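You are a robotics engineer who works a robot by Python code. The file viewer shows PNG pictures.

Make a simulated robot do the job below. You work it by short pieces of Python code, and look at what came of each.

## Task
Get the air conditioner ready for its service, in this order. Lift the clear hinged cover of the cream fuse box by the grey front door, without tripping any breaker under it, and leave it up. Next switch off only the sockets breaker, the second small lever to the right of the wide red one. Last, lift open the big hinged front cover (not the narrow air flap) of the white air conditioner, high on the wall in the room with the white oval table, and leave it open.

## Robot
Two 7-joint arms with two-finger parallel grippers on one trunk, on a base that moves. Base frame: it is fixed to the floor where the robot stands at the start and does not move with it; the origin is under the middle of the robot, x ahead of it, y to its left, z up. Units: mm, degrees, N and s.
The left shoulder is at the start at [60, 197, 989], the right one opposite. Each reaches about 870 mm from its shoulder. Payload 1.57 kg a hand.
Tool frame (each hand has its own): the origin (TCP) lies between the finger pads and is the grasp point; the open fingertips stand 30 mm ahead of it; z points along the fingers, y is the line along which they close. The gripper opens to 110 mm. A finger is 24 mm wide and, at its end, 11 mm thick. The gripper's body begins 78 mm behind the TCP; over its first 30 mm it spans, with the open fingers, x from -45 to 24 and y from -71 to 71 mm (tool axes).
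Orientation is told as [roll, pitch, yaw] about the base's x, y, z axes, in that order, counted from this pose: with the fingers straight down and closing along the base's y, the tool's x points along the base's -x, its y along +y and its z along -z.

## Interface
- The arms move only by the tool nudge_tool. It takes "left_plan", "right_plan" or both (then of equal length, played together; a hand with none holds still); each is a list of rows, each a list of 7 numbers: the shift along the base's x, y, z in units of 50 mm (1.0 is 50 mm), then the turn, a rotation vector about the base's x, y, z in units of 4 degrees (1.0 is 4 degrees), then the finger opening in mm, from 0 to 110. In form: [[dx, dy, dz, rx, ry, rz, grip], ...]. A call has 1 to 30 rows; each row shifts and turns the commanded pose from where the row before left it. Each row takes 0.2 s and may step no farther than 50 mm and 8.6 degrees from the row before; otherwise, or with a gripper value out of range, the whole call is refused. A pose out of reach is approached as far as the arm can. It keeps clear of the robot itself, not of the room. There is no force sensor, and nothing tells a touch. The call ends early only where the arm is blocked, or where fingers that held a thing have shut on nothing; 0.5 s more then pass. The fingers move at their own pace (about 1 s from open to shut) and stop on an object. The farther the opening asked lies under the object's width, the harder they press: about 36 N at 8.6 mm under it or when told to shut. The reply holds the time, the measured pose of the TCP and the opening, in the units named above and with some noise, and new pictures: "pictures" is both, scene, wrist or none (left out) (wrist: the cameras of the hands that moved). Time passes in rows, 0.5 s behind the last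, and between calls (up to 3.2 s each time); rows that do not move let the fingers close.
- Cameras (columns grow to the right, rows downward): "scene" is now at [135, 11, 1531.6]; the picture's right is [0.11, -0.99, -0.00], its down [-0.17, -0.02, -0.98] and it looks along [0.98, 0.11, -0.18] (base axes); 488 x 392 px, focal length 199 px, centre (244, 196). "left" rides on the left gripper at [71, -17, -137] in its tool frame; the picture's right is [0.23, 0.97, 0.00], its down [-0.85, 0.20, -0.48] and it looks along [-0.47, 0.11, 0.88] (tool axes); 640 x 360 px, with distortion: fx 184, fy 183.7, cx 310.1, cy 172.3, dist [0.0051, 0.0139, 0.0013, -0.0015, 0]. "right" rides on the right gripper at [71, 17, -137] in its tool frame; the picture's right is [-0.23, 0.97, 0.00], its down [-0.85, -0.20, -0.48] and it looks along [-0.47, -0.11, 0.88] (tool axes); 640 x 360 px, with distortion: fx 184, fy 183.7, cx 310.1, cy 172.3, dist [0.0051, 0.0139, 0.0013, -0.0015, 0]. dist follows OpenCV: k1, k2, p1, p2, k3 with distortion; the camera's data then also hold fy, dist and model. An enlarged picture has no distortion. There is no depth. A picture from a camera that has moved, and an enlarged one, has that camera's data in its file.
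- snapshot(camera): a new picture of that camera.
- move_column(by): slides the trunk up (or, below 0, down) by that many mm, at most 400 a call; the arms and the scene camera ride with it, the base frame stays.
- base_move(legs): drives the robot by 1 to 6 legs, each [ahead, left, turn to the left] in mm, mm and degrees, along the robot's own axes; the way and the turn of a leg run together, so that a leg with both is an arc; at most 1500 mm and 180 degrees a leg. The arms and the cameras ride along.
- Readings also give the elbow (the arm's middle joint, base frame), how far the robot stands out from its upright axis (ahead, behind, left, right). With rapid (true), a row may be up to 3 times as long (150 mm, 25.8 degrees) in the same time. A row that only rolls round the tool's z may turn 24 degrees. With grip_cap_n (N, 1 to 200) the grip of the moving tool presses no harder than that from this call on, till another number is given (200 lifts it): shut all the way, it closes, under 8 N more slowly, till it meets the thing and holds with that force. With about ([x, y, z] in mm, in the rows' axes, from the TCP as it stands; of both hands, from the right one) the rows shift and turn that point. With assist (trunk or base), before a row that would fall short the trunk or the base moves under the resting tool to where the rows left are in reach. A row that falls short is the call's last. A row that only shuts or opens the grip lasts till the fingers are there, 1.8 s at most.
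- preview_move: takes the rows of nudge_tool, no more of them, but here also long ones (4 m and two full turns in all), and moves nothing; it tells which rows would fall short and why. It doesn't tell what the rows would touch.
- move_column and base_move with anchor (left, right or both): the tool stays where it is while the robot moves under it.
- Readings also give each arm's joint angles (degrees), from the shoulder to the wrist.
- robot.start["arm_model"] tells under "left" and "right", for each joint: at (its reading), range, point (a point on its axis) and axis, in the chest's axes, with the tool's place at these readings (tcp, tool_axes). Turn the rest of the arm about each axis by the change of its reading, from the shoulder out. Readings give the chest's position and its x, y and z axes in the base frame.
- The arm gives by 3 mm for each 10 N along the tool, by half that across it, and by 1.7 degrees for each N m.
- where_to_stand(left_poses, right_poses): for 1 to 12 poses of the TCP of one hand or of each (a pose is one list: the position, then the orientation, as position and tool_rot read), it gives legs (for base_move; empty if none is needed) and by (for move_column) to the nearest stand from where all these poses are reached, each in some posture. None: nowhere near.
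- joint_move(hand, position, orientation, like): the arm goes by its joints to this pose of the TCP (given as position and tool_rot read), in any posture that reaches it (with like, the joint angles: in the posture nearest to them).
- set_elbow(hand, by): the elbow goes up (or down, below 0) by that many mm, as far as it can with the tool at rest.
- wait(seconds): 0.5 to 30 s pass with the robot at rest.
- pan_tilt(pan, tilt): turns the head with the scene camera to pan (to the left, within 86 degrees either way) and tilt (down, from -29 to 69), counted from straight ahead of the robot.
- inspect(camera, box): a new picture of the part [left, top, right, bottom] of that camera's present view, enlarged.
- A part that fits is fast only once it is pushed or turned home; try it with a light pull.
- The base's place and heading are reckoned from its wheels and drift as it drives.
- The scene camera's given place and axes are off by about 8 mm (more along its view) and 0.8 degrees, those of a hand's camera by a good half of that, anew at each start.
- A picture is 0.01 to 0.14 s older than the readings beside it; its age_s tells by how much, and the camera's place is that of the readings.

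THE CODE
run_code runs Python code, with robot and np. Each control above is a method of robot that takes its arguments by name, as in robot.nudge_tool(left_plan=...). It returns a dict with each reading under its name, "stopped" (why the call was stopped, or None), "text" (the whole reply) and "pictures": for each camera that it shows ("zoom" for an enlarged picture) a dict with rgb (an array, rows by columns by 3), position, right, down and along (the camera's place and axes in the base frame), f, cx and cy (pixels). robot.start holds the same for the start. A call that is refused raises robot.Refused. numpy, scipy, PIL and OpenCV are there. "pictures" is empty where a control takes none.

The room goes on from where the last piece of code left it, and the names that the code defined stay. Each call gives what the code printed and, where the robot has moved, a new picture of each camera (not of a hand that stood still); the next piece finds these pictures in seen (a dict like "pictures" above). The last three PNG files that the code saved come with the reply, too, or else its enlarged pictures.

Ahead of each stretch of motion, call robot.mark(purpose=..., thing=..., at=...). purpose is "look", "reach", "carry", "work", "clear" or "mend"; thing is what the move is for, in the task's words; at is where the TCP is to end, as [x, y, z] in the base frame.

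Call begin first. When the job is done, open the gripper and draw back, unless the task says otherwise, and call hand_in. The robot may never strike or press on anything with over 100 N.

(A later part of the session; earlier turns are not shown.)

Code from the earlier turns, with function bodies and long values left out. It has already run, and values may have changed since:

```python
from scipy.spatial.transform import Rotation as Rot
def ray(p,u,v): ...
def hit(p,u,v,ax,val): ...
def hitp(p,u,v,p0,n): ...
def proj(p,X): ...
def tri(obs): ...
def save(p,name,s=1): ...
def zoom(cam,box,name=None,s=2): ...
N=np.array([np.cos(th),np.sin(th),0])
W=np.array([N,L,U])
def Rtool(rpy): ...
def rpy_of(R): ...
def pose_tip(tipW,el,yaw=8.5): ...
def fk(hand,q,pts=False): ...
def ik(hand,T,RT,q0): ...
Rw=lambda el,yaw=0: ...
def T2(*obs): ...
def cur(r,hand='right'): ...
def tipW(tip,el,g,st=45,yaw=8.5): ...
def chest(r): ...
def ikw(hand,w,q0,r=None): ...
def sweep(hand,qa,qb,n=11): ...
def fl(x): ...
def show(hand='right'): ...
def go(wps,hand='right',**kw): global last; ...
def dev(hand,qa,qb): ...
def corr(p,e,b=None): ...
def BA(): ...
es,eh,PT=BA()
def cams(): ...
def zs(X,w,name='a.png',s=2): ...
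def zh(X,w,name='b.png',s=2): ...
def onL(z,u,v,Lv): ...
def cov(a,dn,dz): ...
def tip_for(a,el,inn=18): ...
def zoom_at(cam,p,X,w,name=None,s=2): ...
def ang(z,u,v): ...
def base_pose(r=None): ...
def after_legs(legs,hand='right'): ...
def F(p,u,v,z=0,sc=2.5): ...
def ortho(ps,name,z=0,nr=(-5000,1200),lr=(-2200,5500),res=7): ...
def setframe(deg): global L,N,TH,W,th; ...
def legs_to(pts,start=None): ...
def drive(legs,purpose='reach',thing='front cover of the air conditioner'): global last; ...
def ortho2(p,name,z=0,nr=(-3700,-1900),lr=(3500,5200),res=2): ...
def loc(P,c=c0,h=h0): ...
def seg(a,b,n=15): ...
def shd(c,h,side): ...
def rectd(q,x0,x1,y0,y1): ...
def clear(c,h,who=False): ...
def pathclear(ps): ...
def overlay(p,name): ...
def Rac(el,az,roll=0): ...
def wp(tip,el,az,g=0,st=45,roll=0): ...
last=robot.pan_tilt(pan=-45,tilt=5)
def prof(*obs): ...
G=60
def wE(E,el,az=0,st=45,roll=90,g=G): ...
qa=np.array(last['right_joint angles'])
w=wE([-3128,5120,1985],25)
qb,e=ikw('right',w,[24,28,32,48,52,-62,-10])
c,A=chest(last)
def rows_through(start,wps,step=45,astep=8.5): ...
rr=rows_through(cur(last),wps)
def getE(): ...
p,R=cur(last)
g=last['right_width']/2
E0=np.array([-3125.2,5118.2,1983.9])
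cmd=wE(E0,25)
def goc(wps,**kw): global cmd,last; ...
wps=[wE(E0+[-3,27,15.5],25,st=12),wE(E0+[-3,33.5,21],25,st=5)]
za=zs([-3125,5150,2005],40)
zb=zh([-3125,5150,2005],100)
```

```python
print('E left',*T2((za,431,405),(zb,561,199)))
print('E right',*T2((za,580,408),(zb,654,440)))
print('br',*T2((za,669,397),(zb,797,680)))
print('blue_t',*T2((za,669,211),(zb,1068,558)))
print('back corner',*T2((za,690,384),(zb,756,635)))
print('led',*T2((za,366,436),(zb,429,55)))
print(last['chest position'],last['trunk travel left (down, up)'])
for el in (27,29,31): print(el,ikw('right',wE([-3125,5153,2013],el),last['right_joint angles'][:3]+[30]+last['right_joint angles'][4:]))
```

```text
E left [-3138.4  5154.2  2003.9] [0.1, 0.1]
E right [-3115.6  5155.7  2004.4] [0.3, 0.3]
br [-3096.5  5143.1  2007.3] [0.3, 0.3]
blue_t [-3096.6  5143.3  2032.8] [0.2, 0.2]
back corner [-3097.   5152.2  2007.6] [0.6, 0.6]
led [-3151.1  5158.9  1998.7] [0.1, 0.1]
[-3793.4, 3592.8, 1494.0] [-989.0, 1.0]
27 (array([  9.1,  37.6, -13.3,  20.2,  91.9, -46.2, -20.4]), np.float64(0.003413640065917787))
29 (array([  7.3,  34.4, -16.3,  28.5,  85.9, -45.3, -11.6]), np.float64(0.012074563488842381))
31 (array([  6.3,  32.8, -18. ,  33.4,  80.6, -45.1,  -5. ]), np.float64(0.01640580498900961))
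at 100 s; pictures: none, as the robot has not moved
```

```python
E1=np.array([-3126,5151.5,2006.5])
wps=[wE(E1,28,st=5),wE(E1+[0,0,6],28,st=3.1),wE(E1+[0,-4,7],28,st=4.2),wE(E1+[0,-12,7],29,st=4.2),wE(E1+[0,-28,7.8],31,st=8.2)]
robot.mark(purpose='work',thing='front cover of the air conditioner',at=fl(wps[-1][0]))
goc(wps)
za=zs([-3110,5150,2100],110);zb=zh([-3125,5125,2012],100);zc=zs([-3125,5125,2012],40,'c.png')
```

```text
tcp [-4311.5  4136.3  2020.1] tipW [-3129.5  5115.5  2035.2] dir [ 1. 86. 50.] w 61.3 [-2.5, 28.5, -25.8, 41.1, 81.5, -47.5, -3.3] stopped None
8 rows; E [-3129.4  5130.9  2008.7] errW [-3.6  7.2 -4.5] rot err [-0.8  0.  -0.4]
at 102 s; pictures: scene, right, left, a.png, b.png, c.png
```

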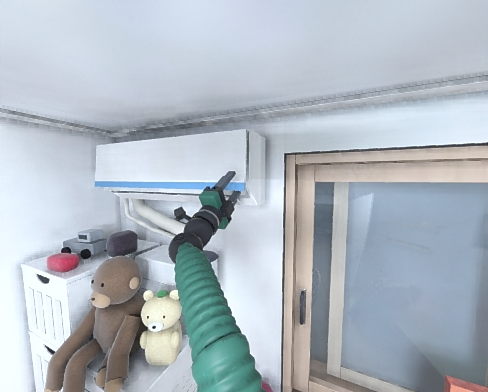

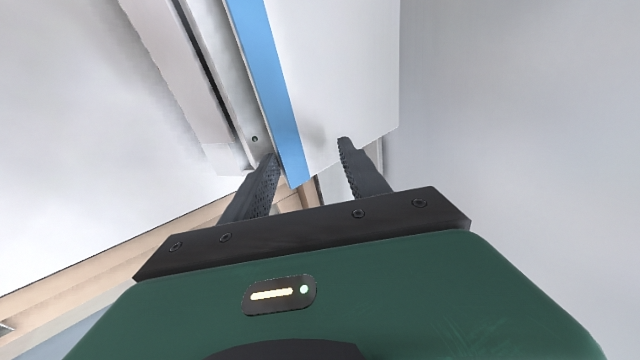

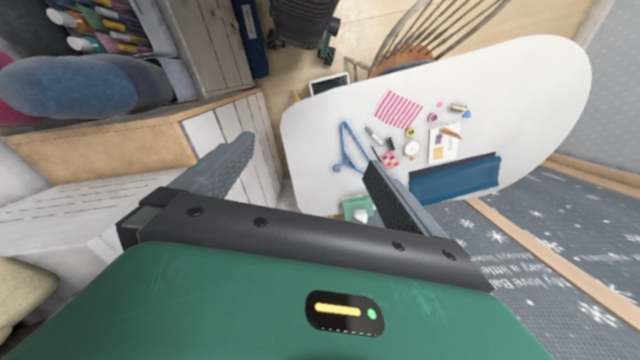

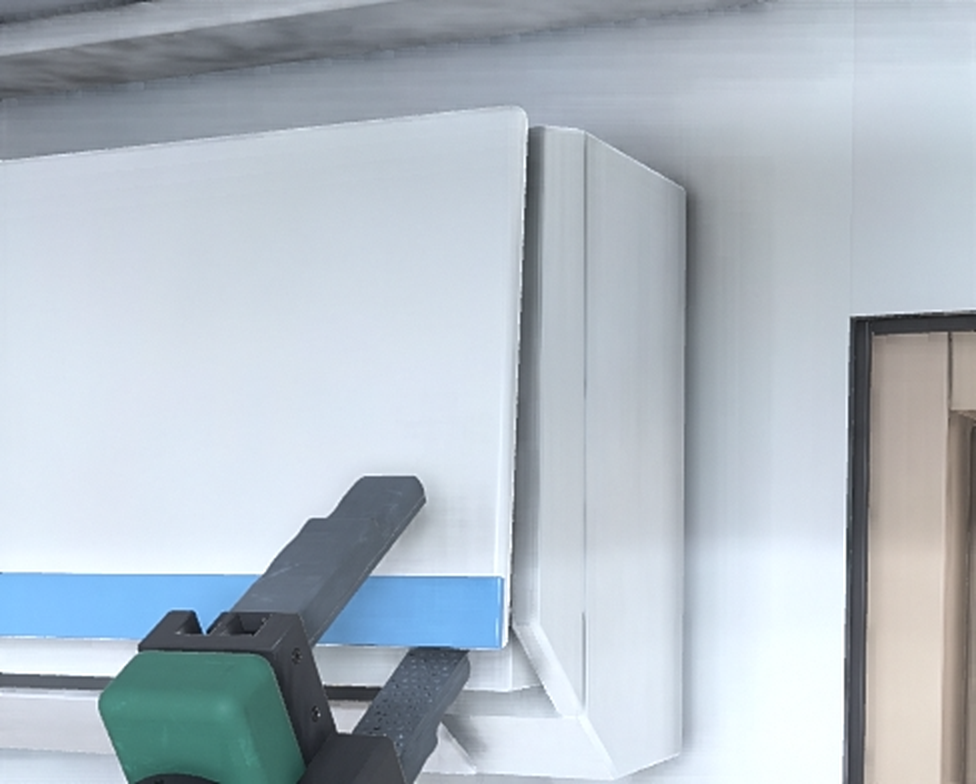

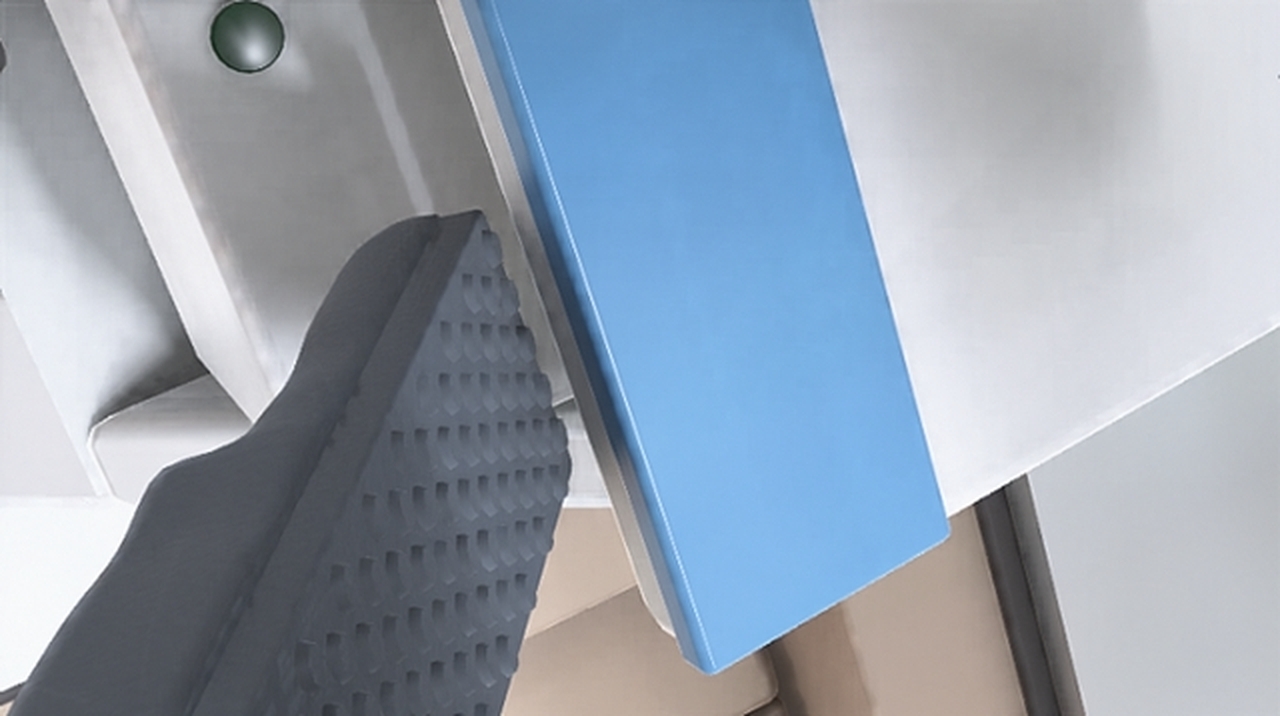

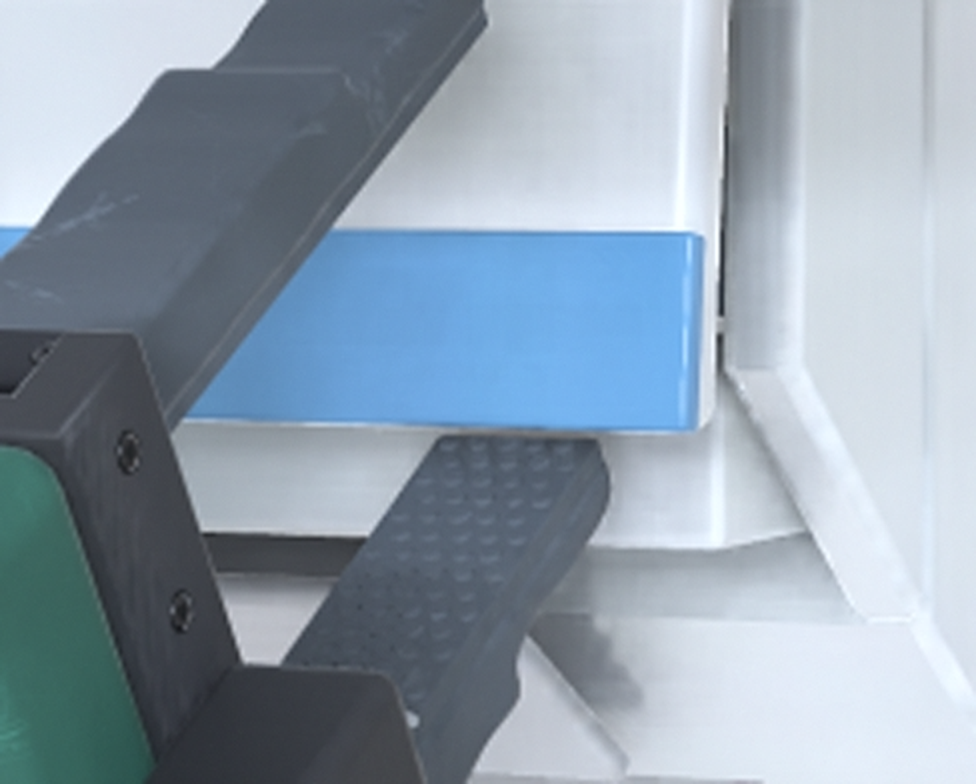

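```python
print(last['text'])
print('E left',*T2((zc,441,437),(zb,479,210)))
print('E right',*T2((zc,596,440),(zb,571,452)))
print('br',*T2((zc,688,431),(zb,711,674)))
print('blue_t',*T2((zc,695,233),(zb,949,535)))
print('back corner',*T2((zc,712,420),(zb,648,614)))
print('tr',*T2((za,520,106),(corr(seen['right'],eh),399*2,127*2)))
r=robot.snapshot(camera='right');print(r.keys(),r['pictures']['right']['position'],last['pictures'].get('right',{}).get('position'))
```

```text
time_s: 101.7
left_position: [-4238.7, 3549.0, 1502.4]
left_tool_rot: [0.3, 0.2, 172.6]
left_width: 110.1
left_joint angles: [-12.1, 7.9, 1.9, 97.5, -0.2, 74.6, 14.1]
left_elbow: [-3946.2, 3432.1, 1795.3]
right_position: [-4311.5, 4136.3, 2020.1]
right_tool_rot: [120.2, 0.0, 14.2]
right_width: 61.3
right_joint angles: [-2.5, 28.5, -25.8, 41.1, 81.5, -47.5, -3.3]
right_elbow: [-3997.0, 3825.0, 1750.7]
right joints allow a turn about the tool's z of: [170.0, -170.0]
trunk travel left (down, up): [-989.0, 1.0]
robot x, y, heading: [-3792.6, 3592.6, 172.7]
stands out: [623.0, 331.0, 308.0, 520.0]
chest position: [-3795.1, 3596.9, 1493.0]
chest axes: [[-0.9915, 0.1297, -0.0037], [-0.1297, -0.9915, 0.0035], [-0.0033, 0.004, 1.0]]
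head pan, tilt: [-45.0, 4.9]
E left [-3138.7  5134.9  2006.1] [0.2, 0.2]
E right [-3115.9  5135.4  2006.5] [0.1, 0.1]
br [-3097.3  5123.8  2008.8] [0.0, 0.0]
blue_t [-3097.4  5126.6  2034.2] [0.1, 0.1]
back corner [-3098.7  5135.4  2008.9] [0.6, 0.6]
tr [-3098.   5145.3  2203.1] [0.2, 0.2]
dict_keys(['stopped', 'text', 'taken', 'pictures']) [-4349.2  3996.   1965.2] None
at 102 s; pictures: none, as the robot has not moved
```

```python
HL,HZ=5145.5,2202
def arc(a,Rr,n=-3127): a=np.radians(a);return np.array([n,HL-Rr*np.sin(a),HZ-Rr*np.cos(a)])
wps=[wE(arc(a,Rr),el) for a,Rr,el in [(9.5,189,34),(12.5,189,38),(16,189,42),(19.5,189,46),(23,189,49)]]
print(robot.preview_move(right_plan=rows_through(cmd[:2],wps))['text'])
robot.mark(purpose='work',thing='front cover of the air conditioner',at=fl(wps[-1][0]))
goc(wps);print(last['chest position'])
E=getE();za=zs([-3110,5130,2100],120);zb=zh(E+[5,0,0],100);zc=zs(E+[5,0,0],40,'c.png')
```

```text
every row is in reach
tcp [-4296.3  4080.4  2020.3] tipW [-3129.   5051.8  2042.5] dir [ 0. 67. 74.] w 61.1 [-13.6, 22.6, -34.4, 63.4, 50.1, -59.2, 25.8] stopped None
5 rows; E [-3128.8  5074.4  2021.9] errW [-2.   2.3 -4.8] rot err [-1.3 -0.2 -0.3]
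[-3793.7, 3595.4, 1492.6]
at 103 s; pictures: scene, right, a.png, b.png, c.png
```

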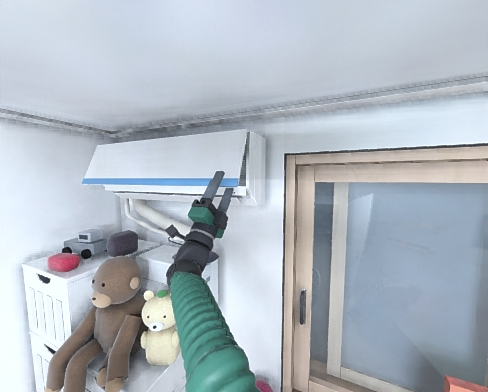

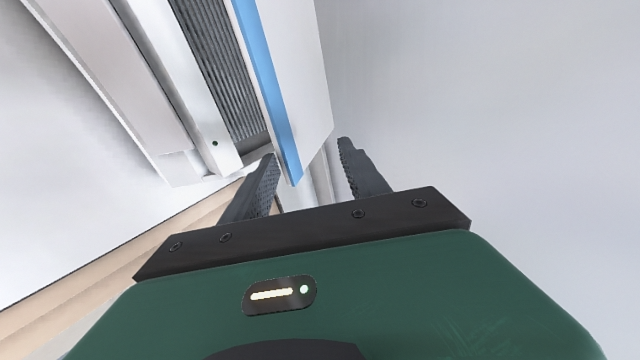

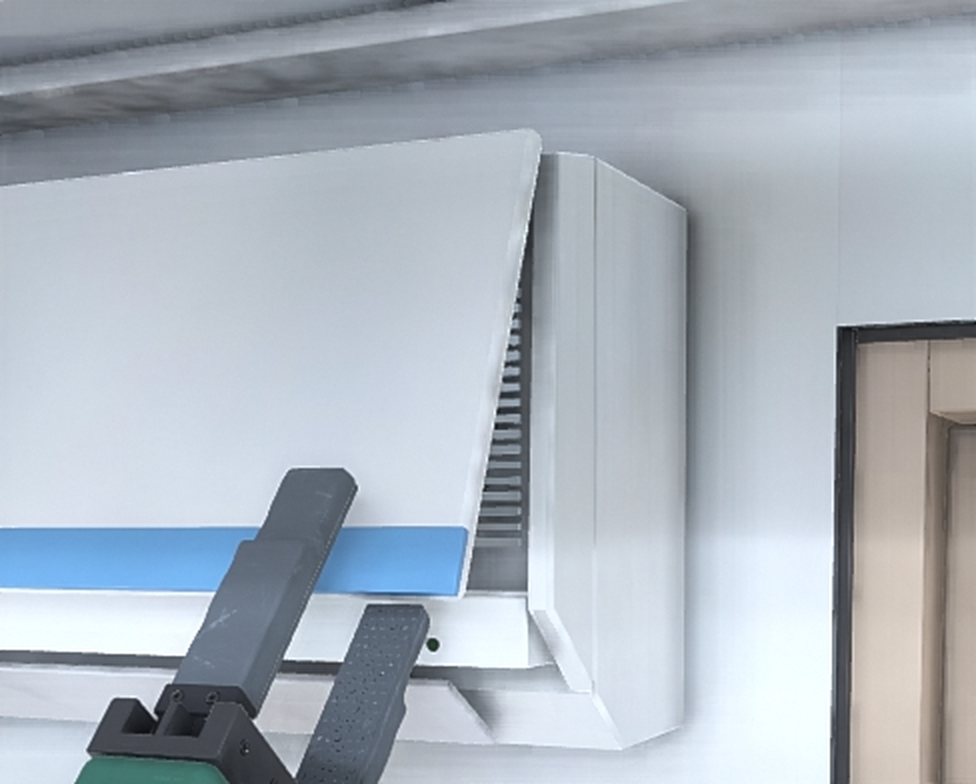

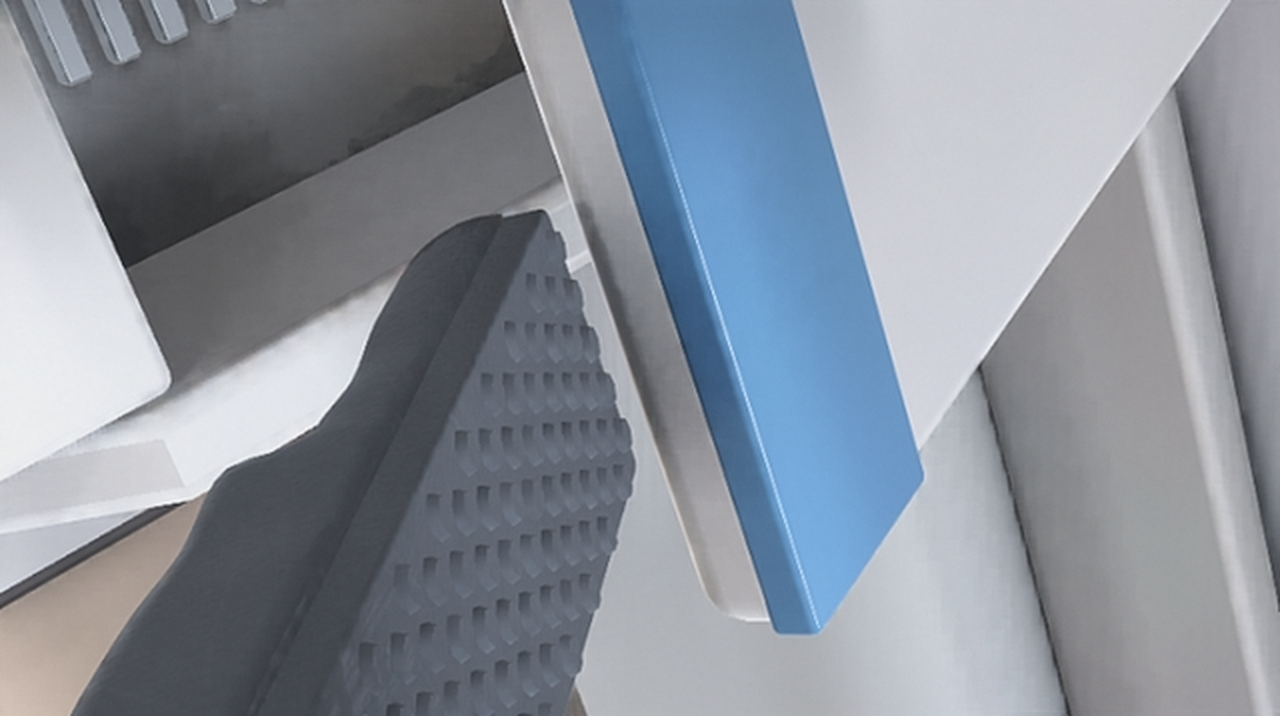

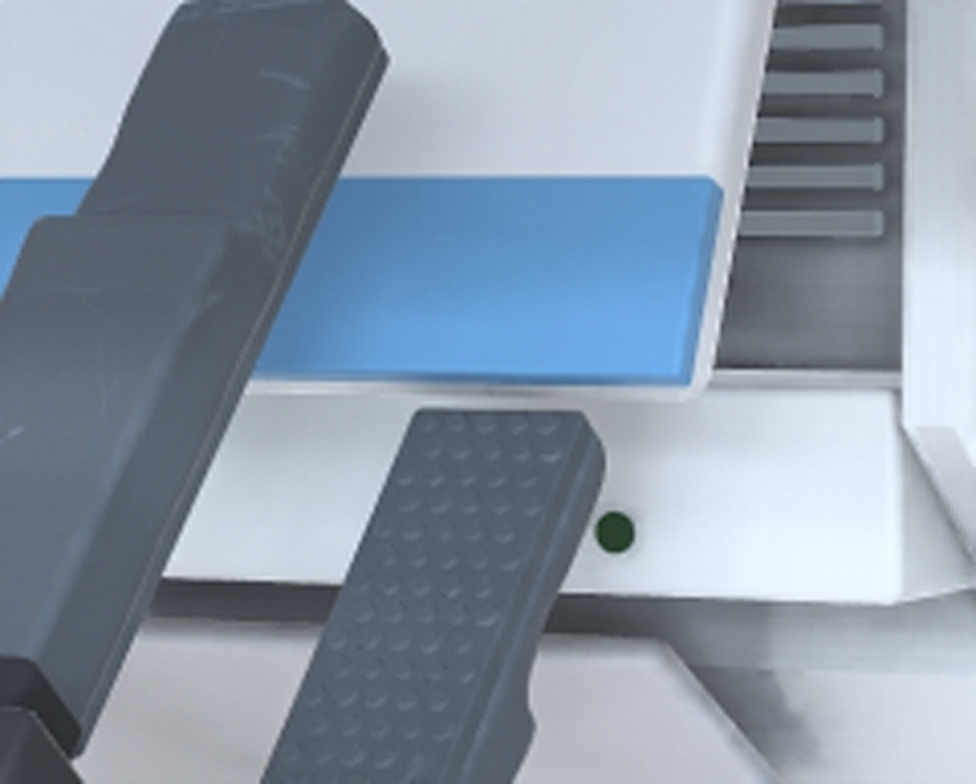

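```python
def polar():
    E=getE();return round(float(np.degrees(np.arctan2(HL-E[1],HZ-E[2]))),1),round(float(np.hypot(HL-E[1],HZ-E[2])),1)
print(polar())
wps=[wE(arc(a,Rr),el) for a,Rr,el in [(27,189,48),(31,189,47),(35,189,46),(39,189,45),(43,189,44),(47,189,43)]]
print(robot.preview_move(right_plan=rows_through(cmd[:2],wps))['text'])
robot.mark(purpose='work',thing='front cover of the air conditioner',at=fl(wps[-1][0]))
goc(wps);print(last['chest position'],polar())
E=getE();za=zs([-3110,5110,2100],130);zb=zh(E+[5,0,0],100);zc=zs(E+[5,0,0],40,'c.png')
```

```text
(21.5, 193.6)
every row is in reach
tcp [-4278.   4011.9  2073.9] tipW [-3128.6  4982.9  2094.1] dir [ 0. 74. 67.] w 60.3 [-20.2, 18.8, -29.8, 54.3, 61.2, -57.6, 3.1] stopped None
6 rows; E [-3128.4  5003.2  2071.8] errW [-1.6 -4.2 -0.7] rot err [-0.7 -0.2 -0.2]
[-3792.6, 3591.2, 1492.5] (47.5, 192.9)
at 105 s; pictures: scene, right, left, a.png, b.png, c.png
```

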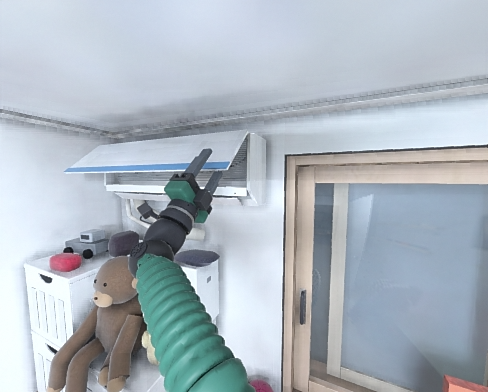

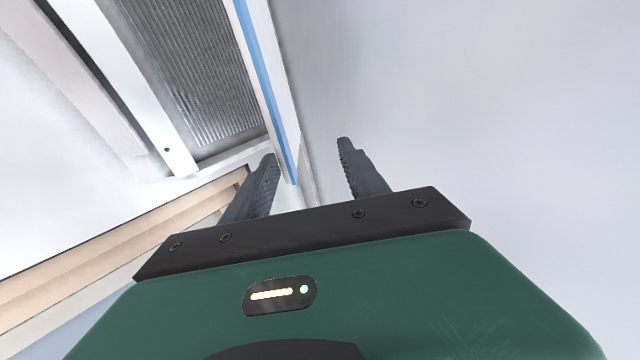

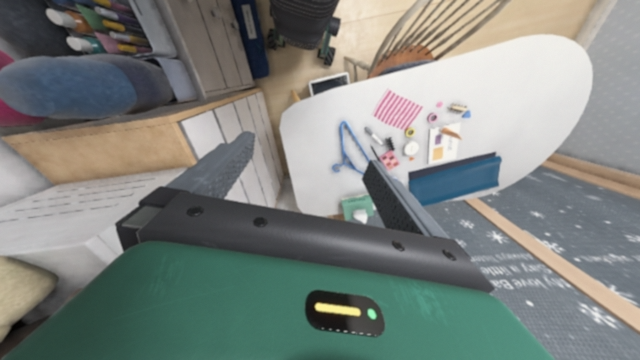

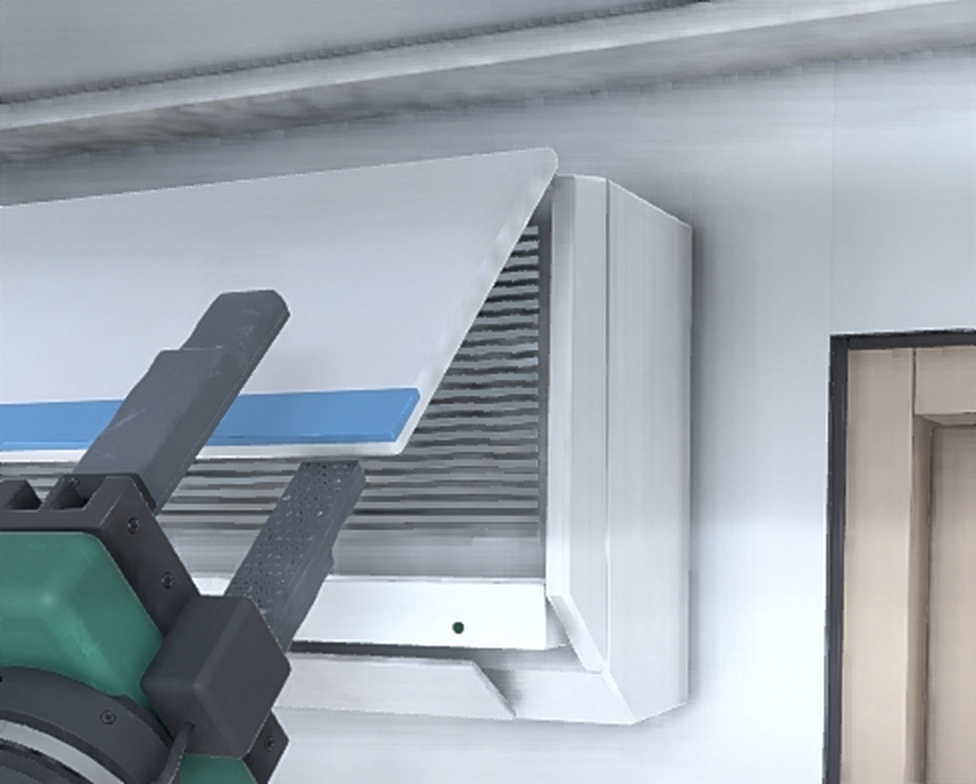

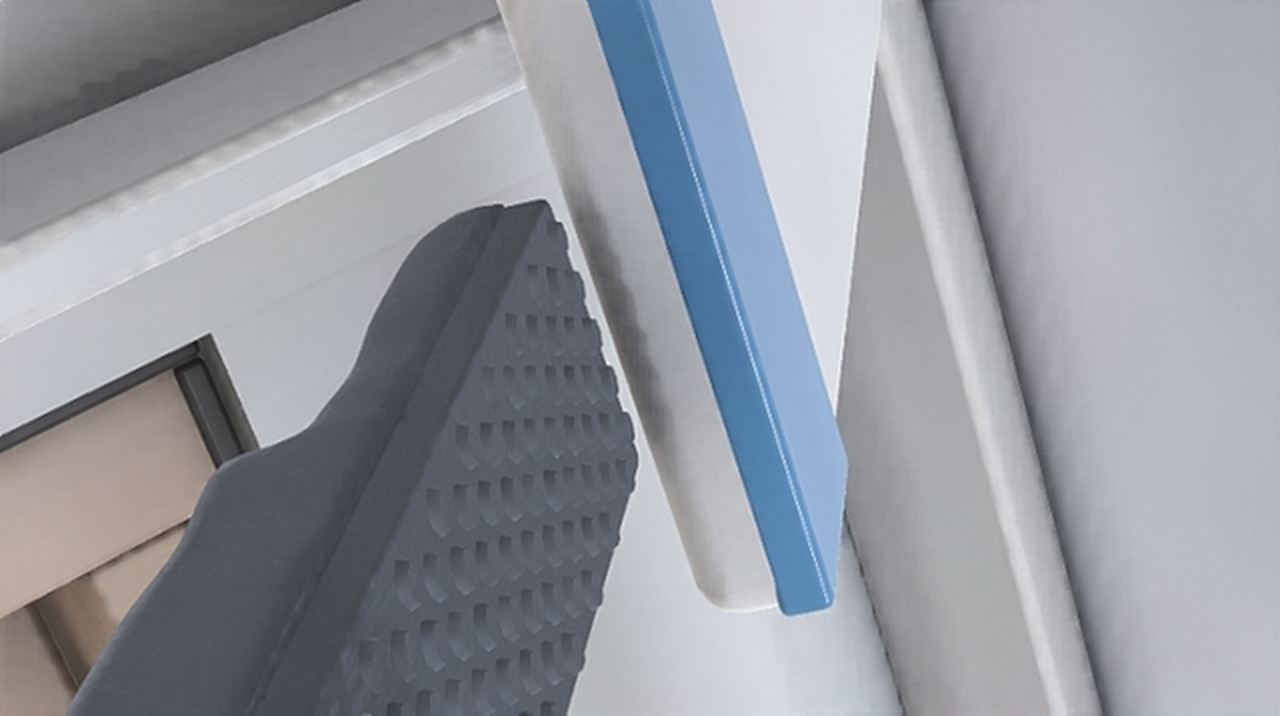

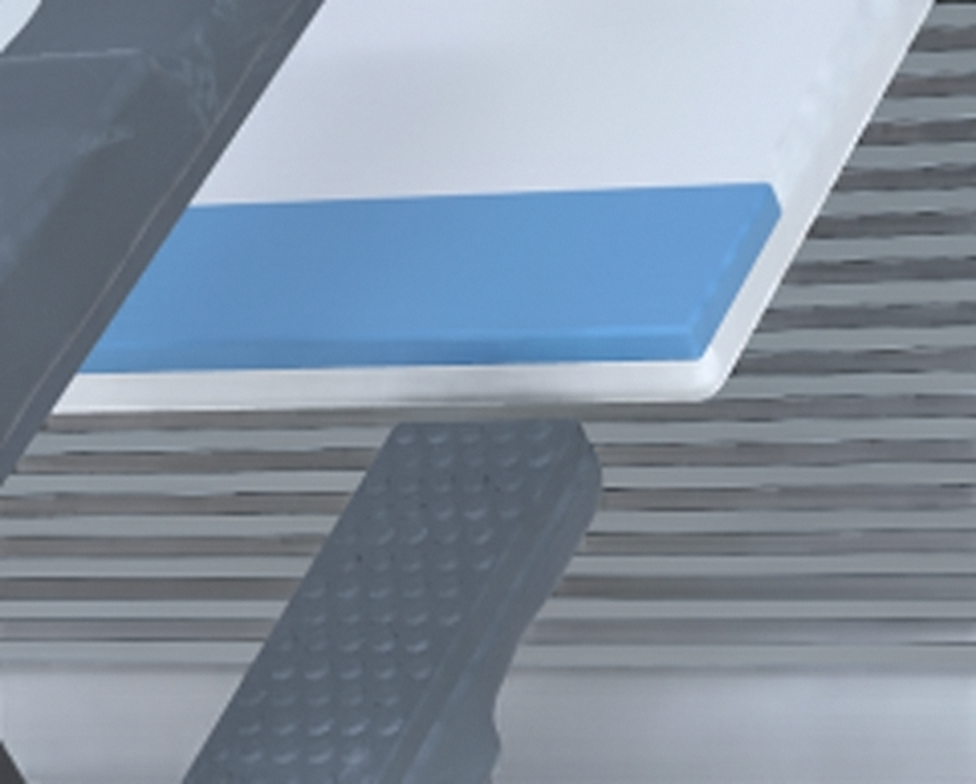

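```python
def bluecol():
    z=robot.inspect(camera='right',box=[230,130,350,198])['pictures']['zoom'];im=z['rgb'].astype(int)[140:170]
    m=(im[...,2]-im[...,0]>45);cols=np.where(m.mean(0)>.5)[0]
    return None if len(cols)==0 else int(cols.min())
b0=bluecol();print(b0)
plan=[(51,189,44),(55,189,45),(59,189,47),(63,189,49),(67,189,51),(71,189,53),(75,189,55),(79,189,57)]
print(robot.preview_move(right_plan=rows_through(cmd[:2],[wE(arc(a,Rr),el) for a,Rr,el in plan]))['text'])
robot.mark(purpose='work',thing='front cover of the air conditioner',at=fl(wE(arc(59,189),47)[0]))
for grp in (plan[:2],plan[2:3]):
    goc([wE(arc(a,Rr),el) for a,Rr,el in grp],pictures='none');pa=polar();bc=bluecol();print(last['chest position'],pa,bc)
    if bc is None or abs(bc-b0)>12 or pa[0]<grp[-1][0]-1.5: break
E=getE();za=zs([-3110,5090,2120],140);zb=zh(E+[5,0,0],100)
```

```text
290
every row is in reach
tcp [-4275.3  3995.4  2092.2] tipW [-3130.   4965.5  2113.2] dir [ 0. 71. 70.] w 60.0 [-20.6, 19.4, -29.6, 50.8, 60.4, -56.9, 0.9] stopped None
2 rows; E [-3129.8  4986.5  2091.8] errW [-3.1 -4.2 -1.4] rot err [-0.5 -0.1 -0.4]
[-3792.8, 3591.2, 1492.6] (55.3, 193.5) 291
tcp [-4272.4  3987.8  2103.4] tipW [-3129.1  4956.6  2125.2] dir [ 0. 69. 73.] w 60.1 [-20.5, 19.9, -29.8, 49.1, 59.1, -56.3, 1.2] stopped None
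1 rows; E [-3129.1  4978.4  2104.5] errW [-2.2 -5.1  0.2] rot err [-0.5  0.1 -0.2]
[-3793.0, 3591.0, 1492.6] (59.7, 193.5) 292
at 106 s; pictures: scene, right, a.png, b.png
```

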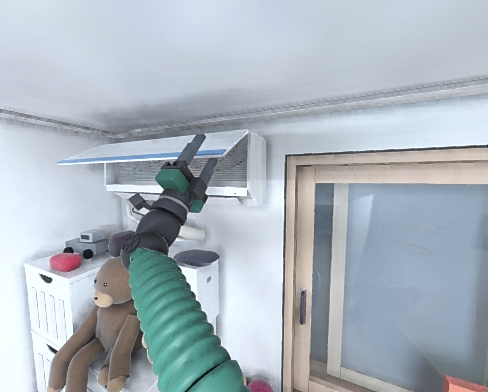

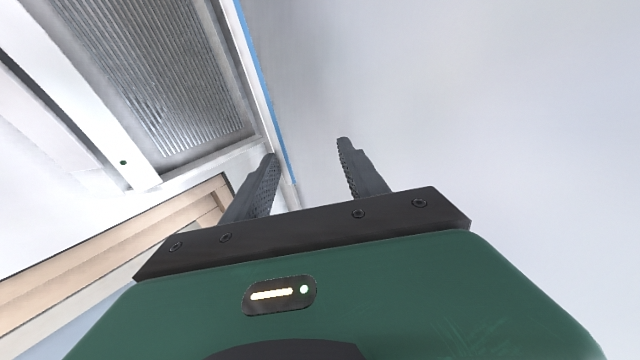

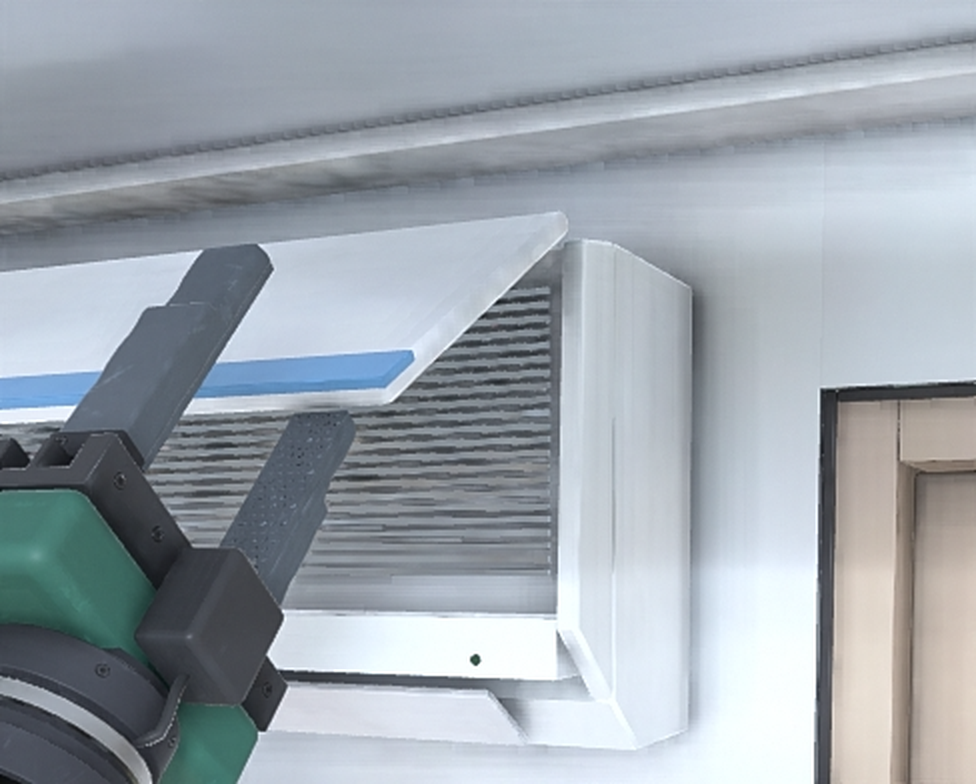

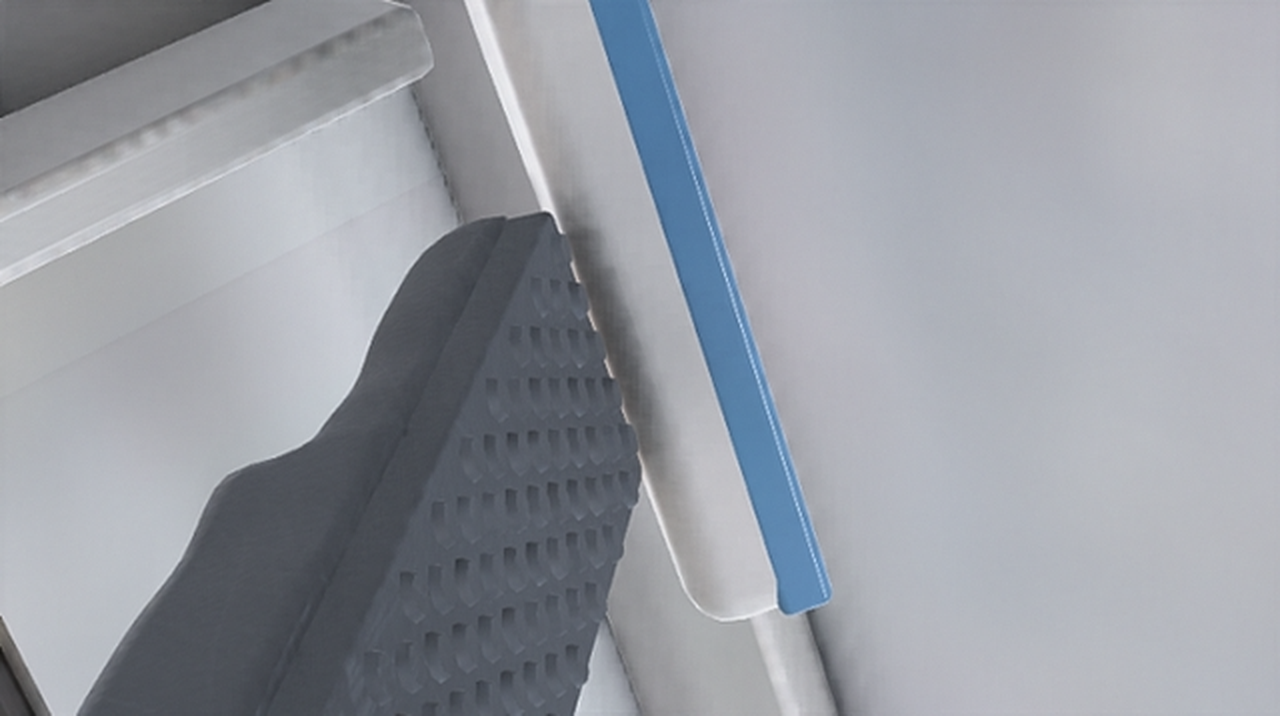

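```python
plan=[(62,189.3,47.5),(65,189.5,48),(68,189.5,49),(71,189.5,50)]
print(robot.preview_move(right_plan=rows_through(cmd[:2],[wE(arc(a,Rr),el) for a,Rr,el in plan]))['text'])
robot.mark(purpose='work',thing='front cover of the air conditioner',at=fl(wE(arc(71,189.5),50)[0]))
for a,Rr,el in plan:
    goc([wE(arc(a,Rr),el)],pictures='none');pa=polar();bc=bluecol();print(last['chest position'],pa,bc)
    if bc is None or abs(bc-b0)>12 or pa[0]<a-0.5: break
E=getE();za=zs([-3110,5090,2120],140);zb=zh(E+[5,0,0],100)
```

```text
every row is in reach
tcp [-4270.8  3981.7  2112.1] tipW [-3129.2  4950.   2134.1] dir [ 0. 68. 73.] w 60.0 [-20.0, 20.6, -29.7, 46.7, 59.5, -55.2, 0.0] stopped None
1 rows; E [-3129.   4972.1  2113.8] errW [-2.2 -6.3  0.8] rot err [-0.2 -0.1 -0.3]
[-3792.6, 3590.0, 1492.5] (63.0, 194.6) 291
tcp [-4268.8  3978.5  2119.8] tipW [-3128.   4946.2  2142. ] dir [ 0. 67. 74.] w 60.1 [-19.2, 21.8, -29.3, 43.2, 60.8, -54.2, -1.9] stopped None
1 rows; E [-3127.9  4968.5  2121.8] errW [-1.1 -5.3  0.1] rot err [-0.2  0.2 -0.2]
[-3792.5, 3590.4, 1492.5] (65.6, 194.3) 291
tcp [-4269.8  3974.2  2128.1] tipW [-3130.   4942.   2150.6] dir [ 0. 66. 75.] w 59.8 [-18.6, 22.4, -29.2, 40.9, 61.1, -53.1, -2.9] stopped None
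1 rows; E [-3130.   4964.4  2130.8] errW [-3.2 -5.3  0. ] rot err [-0.4  0.1 -0.2]
[-3794.5, 3591.1, 1491.6] (68.5, 194.6) 290
tcp [-4269.4  3973.4  2131.3] tipW [-3130.   4941.2  2153.8] dir [-0. 66. 75.] w 61.0 [-18.3, 23.1, -28.7, 38.8, 62.3, -52.4, -5.1] stopped None
1 rows; E [-3129.8  4964.   2133.6] errW [-3.  -2.8 -5.3] rot err [-1.5 -0.2 -0.2]
[-3794.5, 3592.5, 1492.1] (69.3, 194.0) 286
at 108 s; pictures: scene, right, a.png, b.png
```

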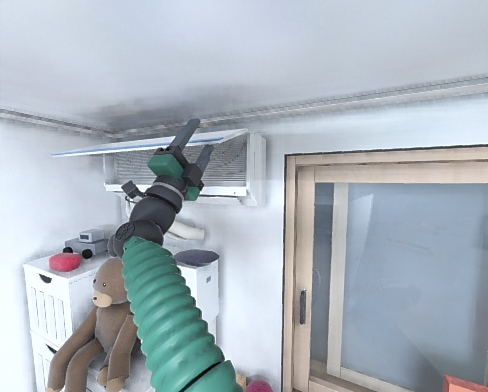

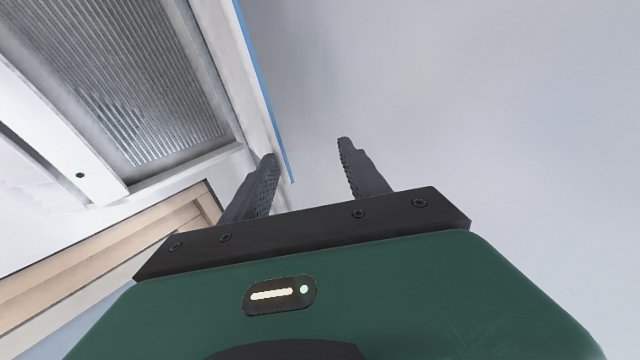

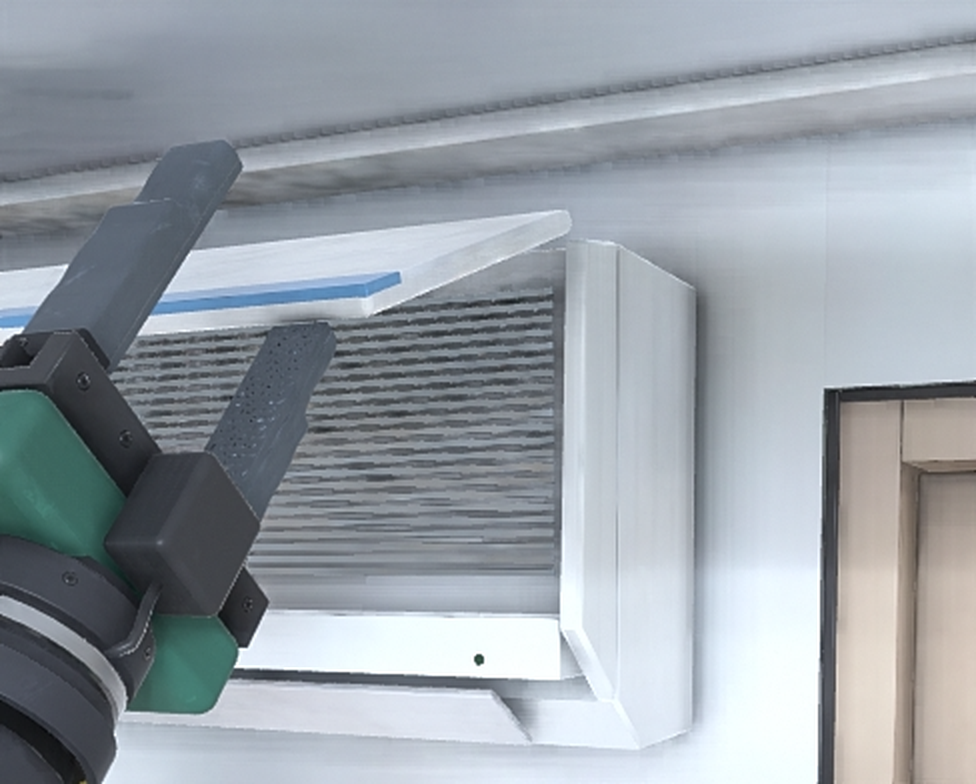

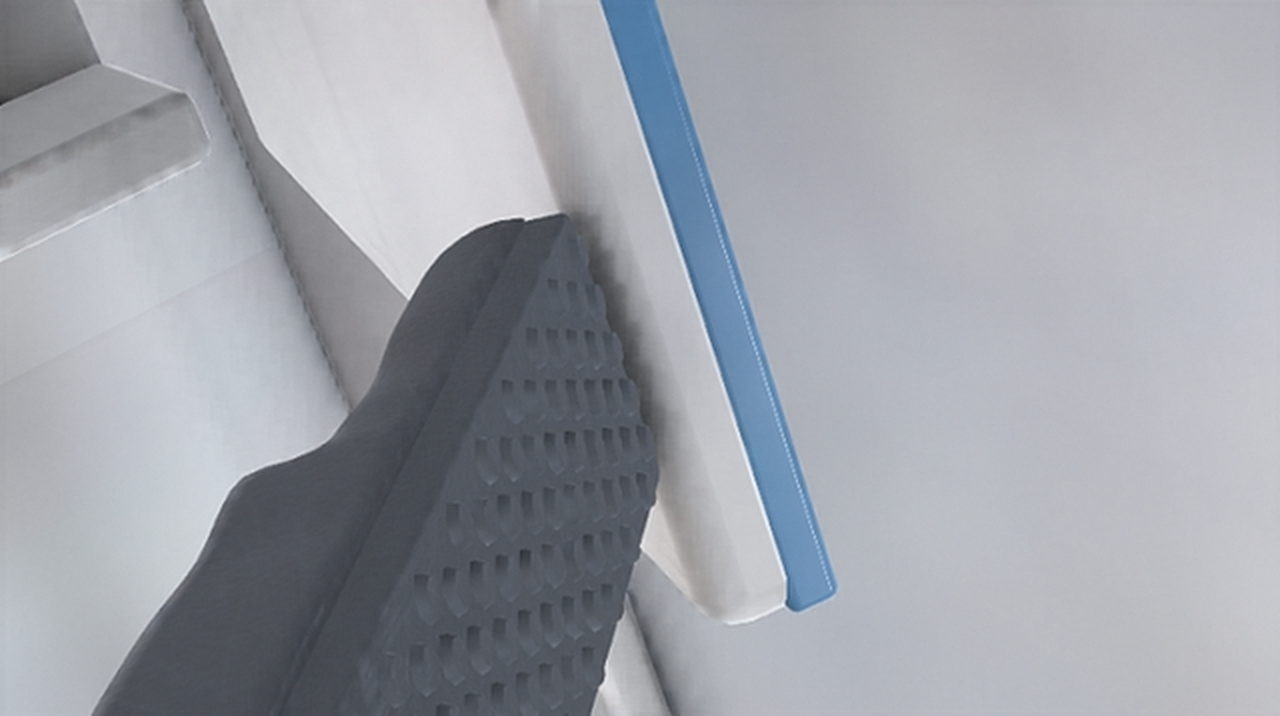

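```python
zstop=za
wps=[wE(arc(69.8,194.5),49.5),wE(arc(68,196),49),wE(arc(64,195),48)]
robot.mark(purpose='clear',thing='front cover of the air conditioner',at=fl(wps[-1][0]))
goc(wps);print(polar())
E=getE();za=zs([-3110,5090,2120],140);zb=zh(E+[5,0,5],100)
```

```text
tcp [-4269.   3981.5  2115.4] tipW [-3127.5  4949.   2137.8] dir [-0. 67. 75.] w 59.5 [-20.3, 20.6, -29.6, 46.7, 57.9, -55.5, 0.6] stopped None
3 rows; E [-3127.4  4971.2  2118. ] errW [-0.5  1.2  1.1] rot err [ 0.3 -0.2 -0.2]
(64.3, 193.5)
at 109 s; pictures: scene, right, a.png, b.png
```

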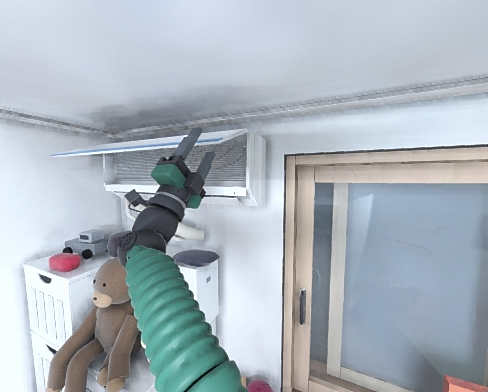

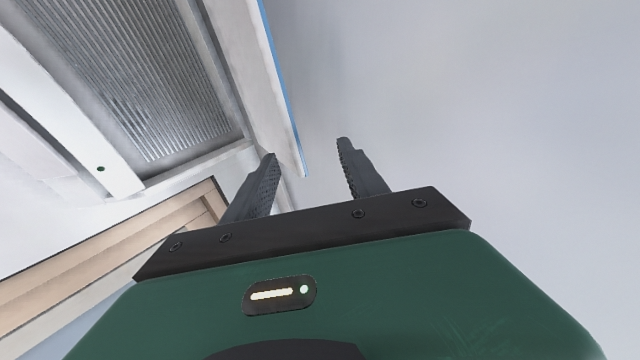

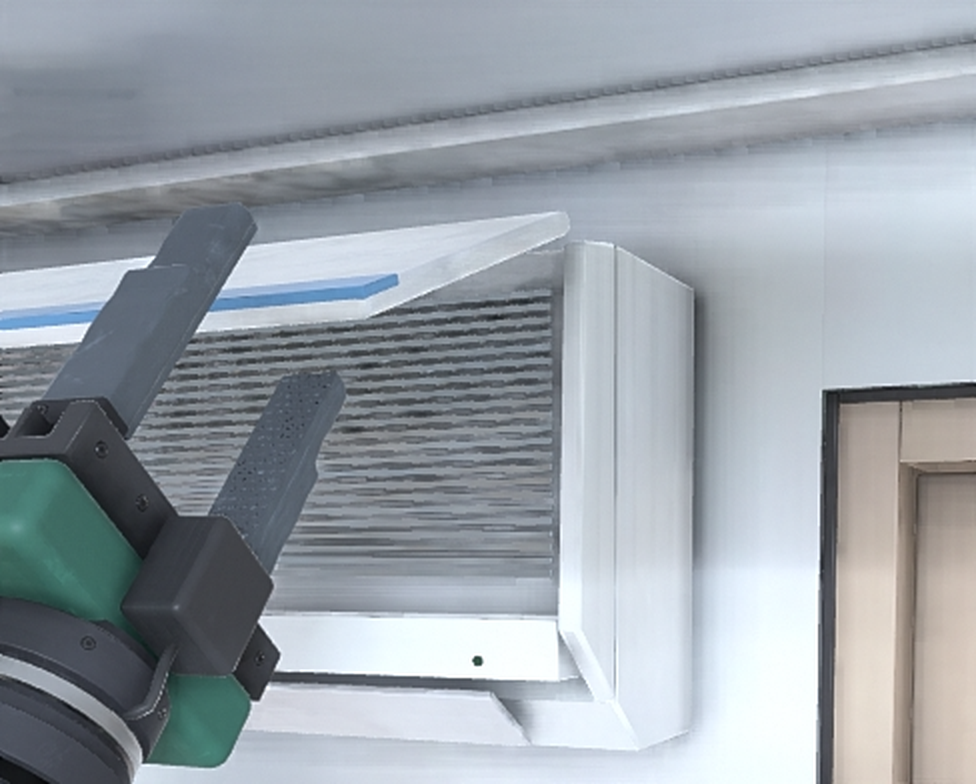

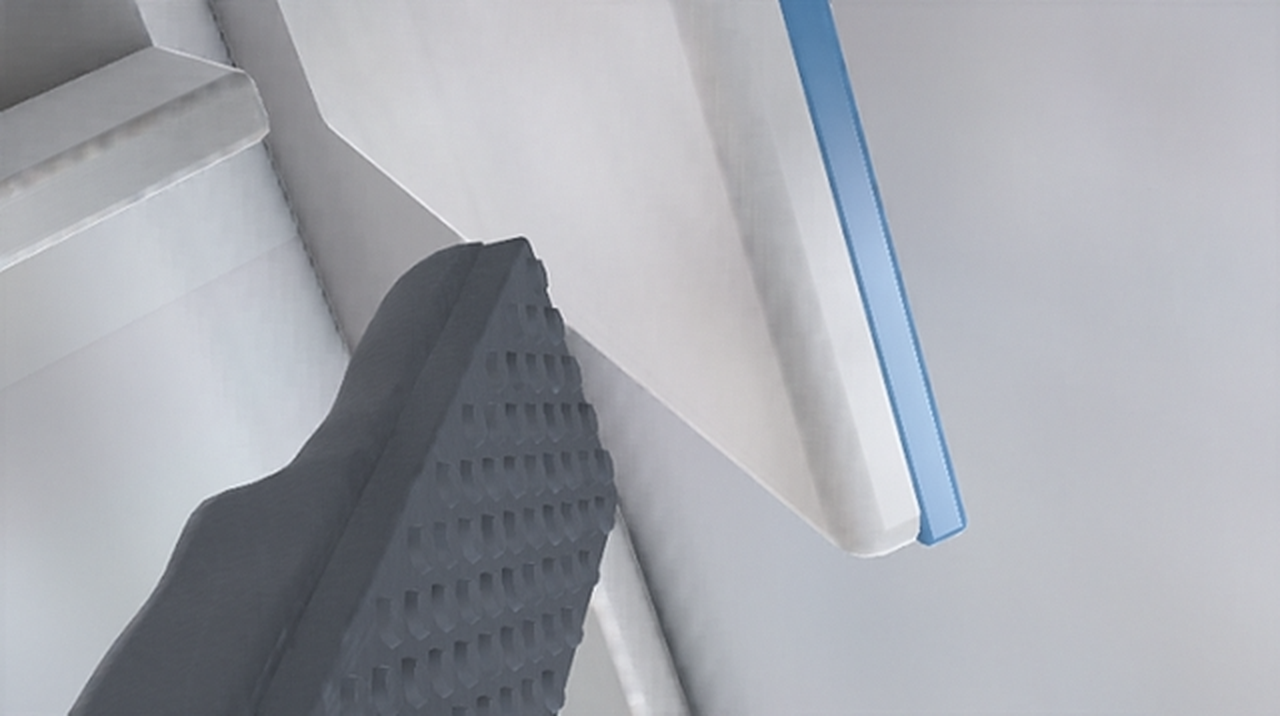

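```python
w1=wE(getE()+[0,-30,-33],48,st=25)
q1,e=ikw('right',w1,last['right_joint angles']);print(q1)
q2=np.array([-14,18,-18,105,25,-80,6.]);sweep('right',q1,q2,6)
c,A=chest(last);wps=[w1]
for t in np.linspace(0,1,10)[1:]:
    T,R=fk('right',q1*(1-t)+q2*t);wps.append((c+A.T@T,Rot.from_matrix(A.T@R).as_matrix(),110,49))
rr=rows_through(cmd[:2],wps);print(len(rr),robot.preview_move(right_plan=rr)['text'],W@np.array(last['left_position']))
```

```text
[-27.6  14.6 -28.1  61.3  51.  -65.3   4. ]
0.0 tip [-3127.4  4919.   2105.1] wrist [-3127.3  4736.3  1902.2] elbow [-2854.4  4642.5  1785.2]
0.2 tip [-3157.  4933.  2058.] wrist [-3141.8  4755.   1851.5] elbow [-2857.9  4646.4  1783.8]
0.4 tip [-3182.7  4944.1  2007.1] wrist [-3148.   4770.9  1798.9] elbow [-2861.2  4650.6  1782.3]
0.6 tip [-3204.1  4951.8  1952.6] wrist [-3145.9  4783.5  1745.7] elbow [-2864.3  4655.2  1780.8]
0.8 tip [-3220.5  4955.9  1894.8] wrist [-3135.8  4792.1  1693.4] elbow [-2867.1  4660.   1779.2]
1.0 tip [-3231.2  4955.6  1834.3] wrist [-3118.3  4796.4  1643.4] elbow [-2869.7  4665.2  1777.6]
11 every row is in reach [-3207.8  4500.2  1504.6]
at 109 s; pictures: scene
```

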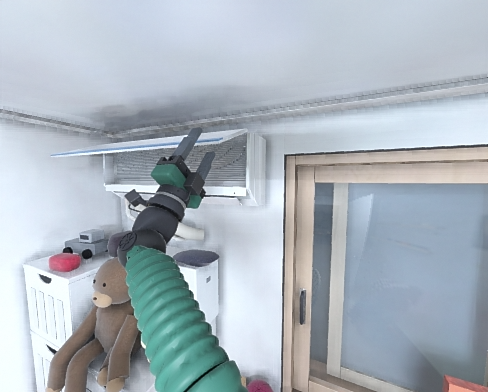

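```python
wps=wps[:-1]
robot.mark(purpose='clear',thing='front cover of the air conditioner',at=fl(wps[-1][0]))
goc(wps)
za=zs([-3110,5090,2120],140)
P=W@hitp(za,369/2,293/2,N*-3097,N);print(P,np.degrees(np.arctan2(5149-P[1],2201-P[2])))
zoom('scene',[10,110,300,392],'b.png',2)
```

```text
tcp [-4358.9  3967.7  1846.1] tipW [-3228.7  4956.1  1867.7] dir [-36.  59.  72.] w 109.8 [-28.9, 19.7, -35.8, 100.1, 31.0, -76.0, 9.9] stopped None
10 rows; E [-3201.   4998.5  1846.5] errW [-2.6 -0.2 -0.4] rot err [-0.1 -0.2 -0.1]
[-3097.   4967.2  2142.3] 72.09684961524219
at 113 s; pictures: scene, right, a.png, b.png
```

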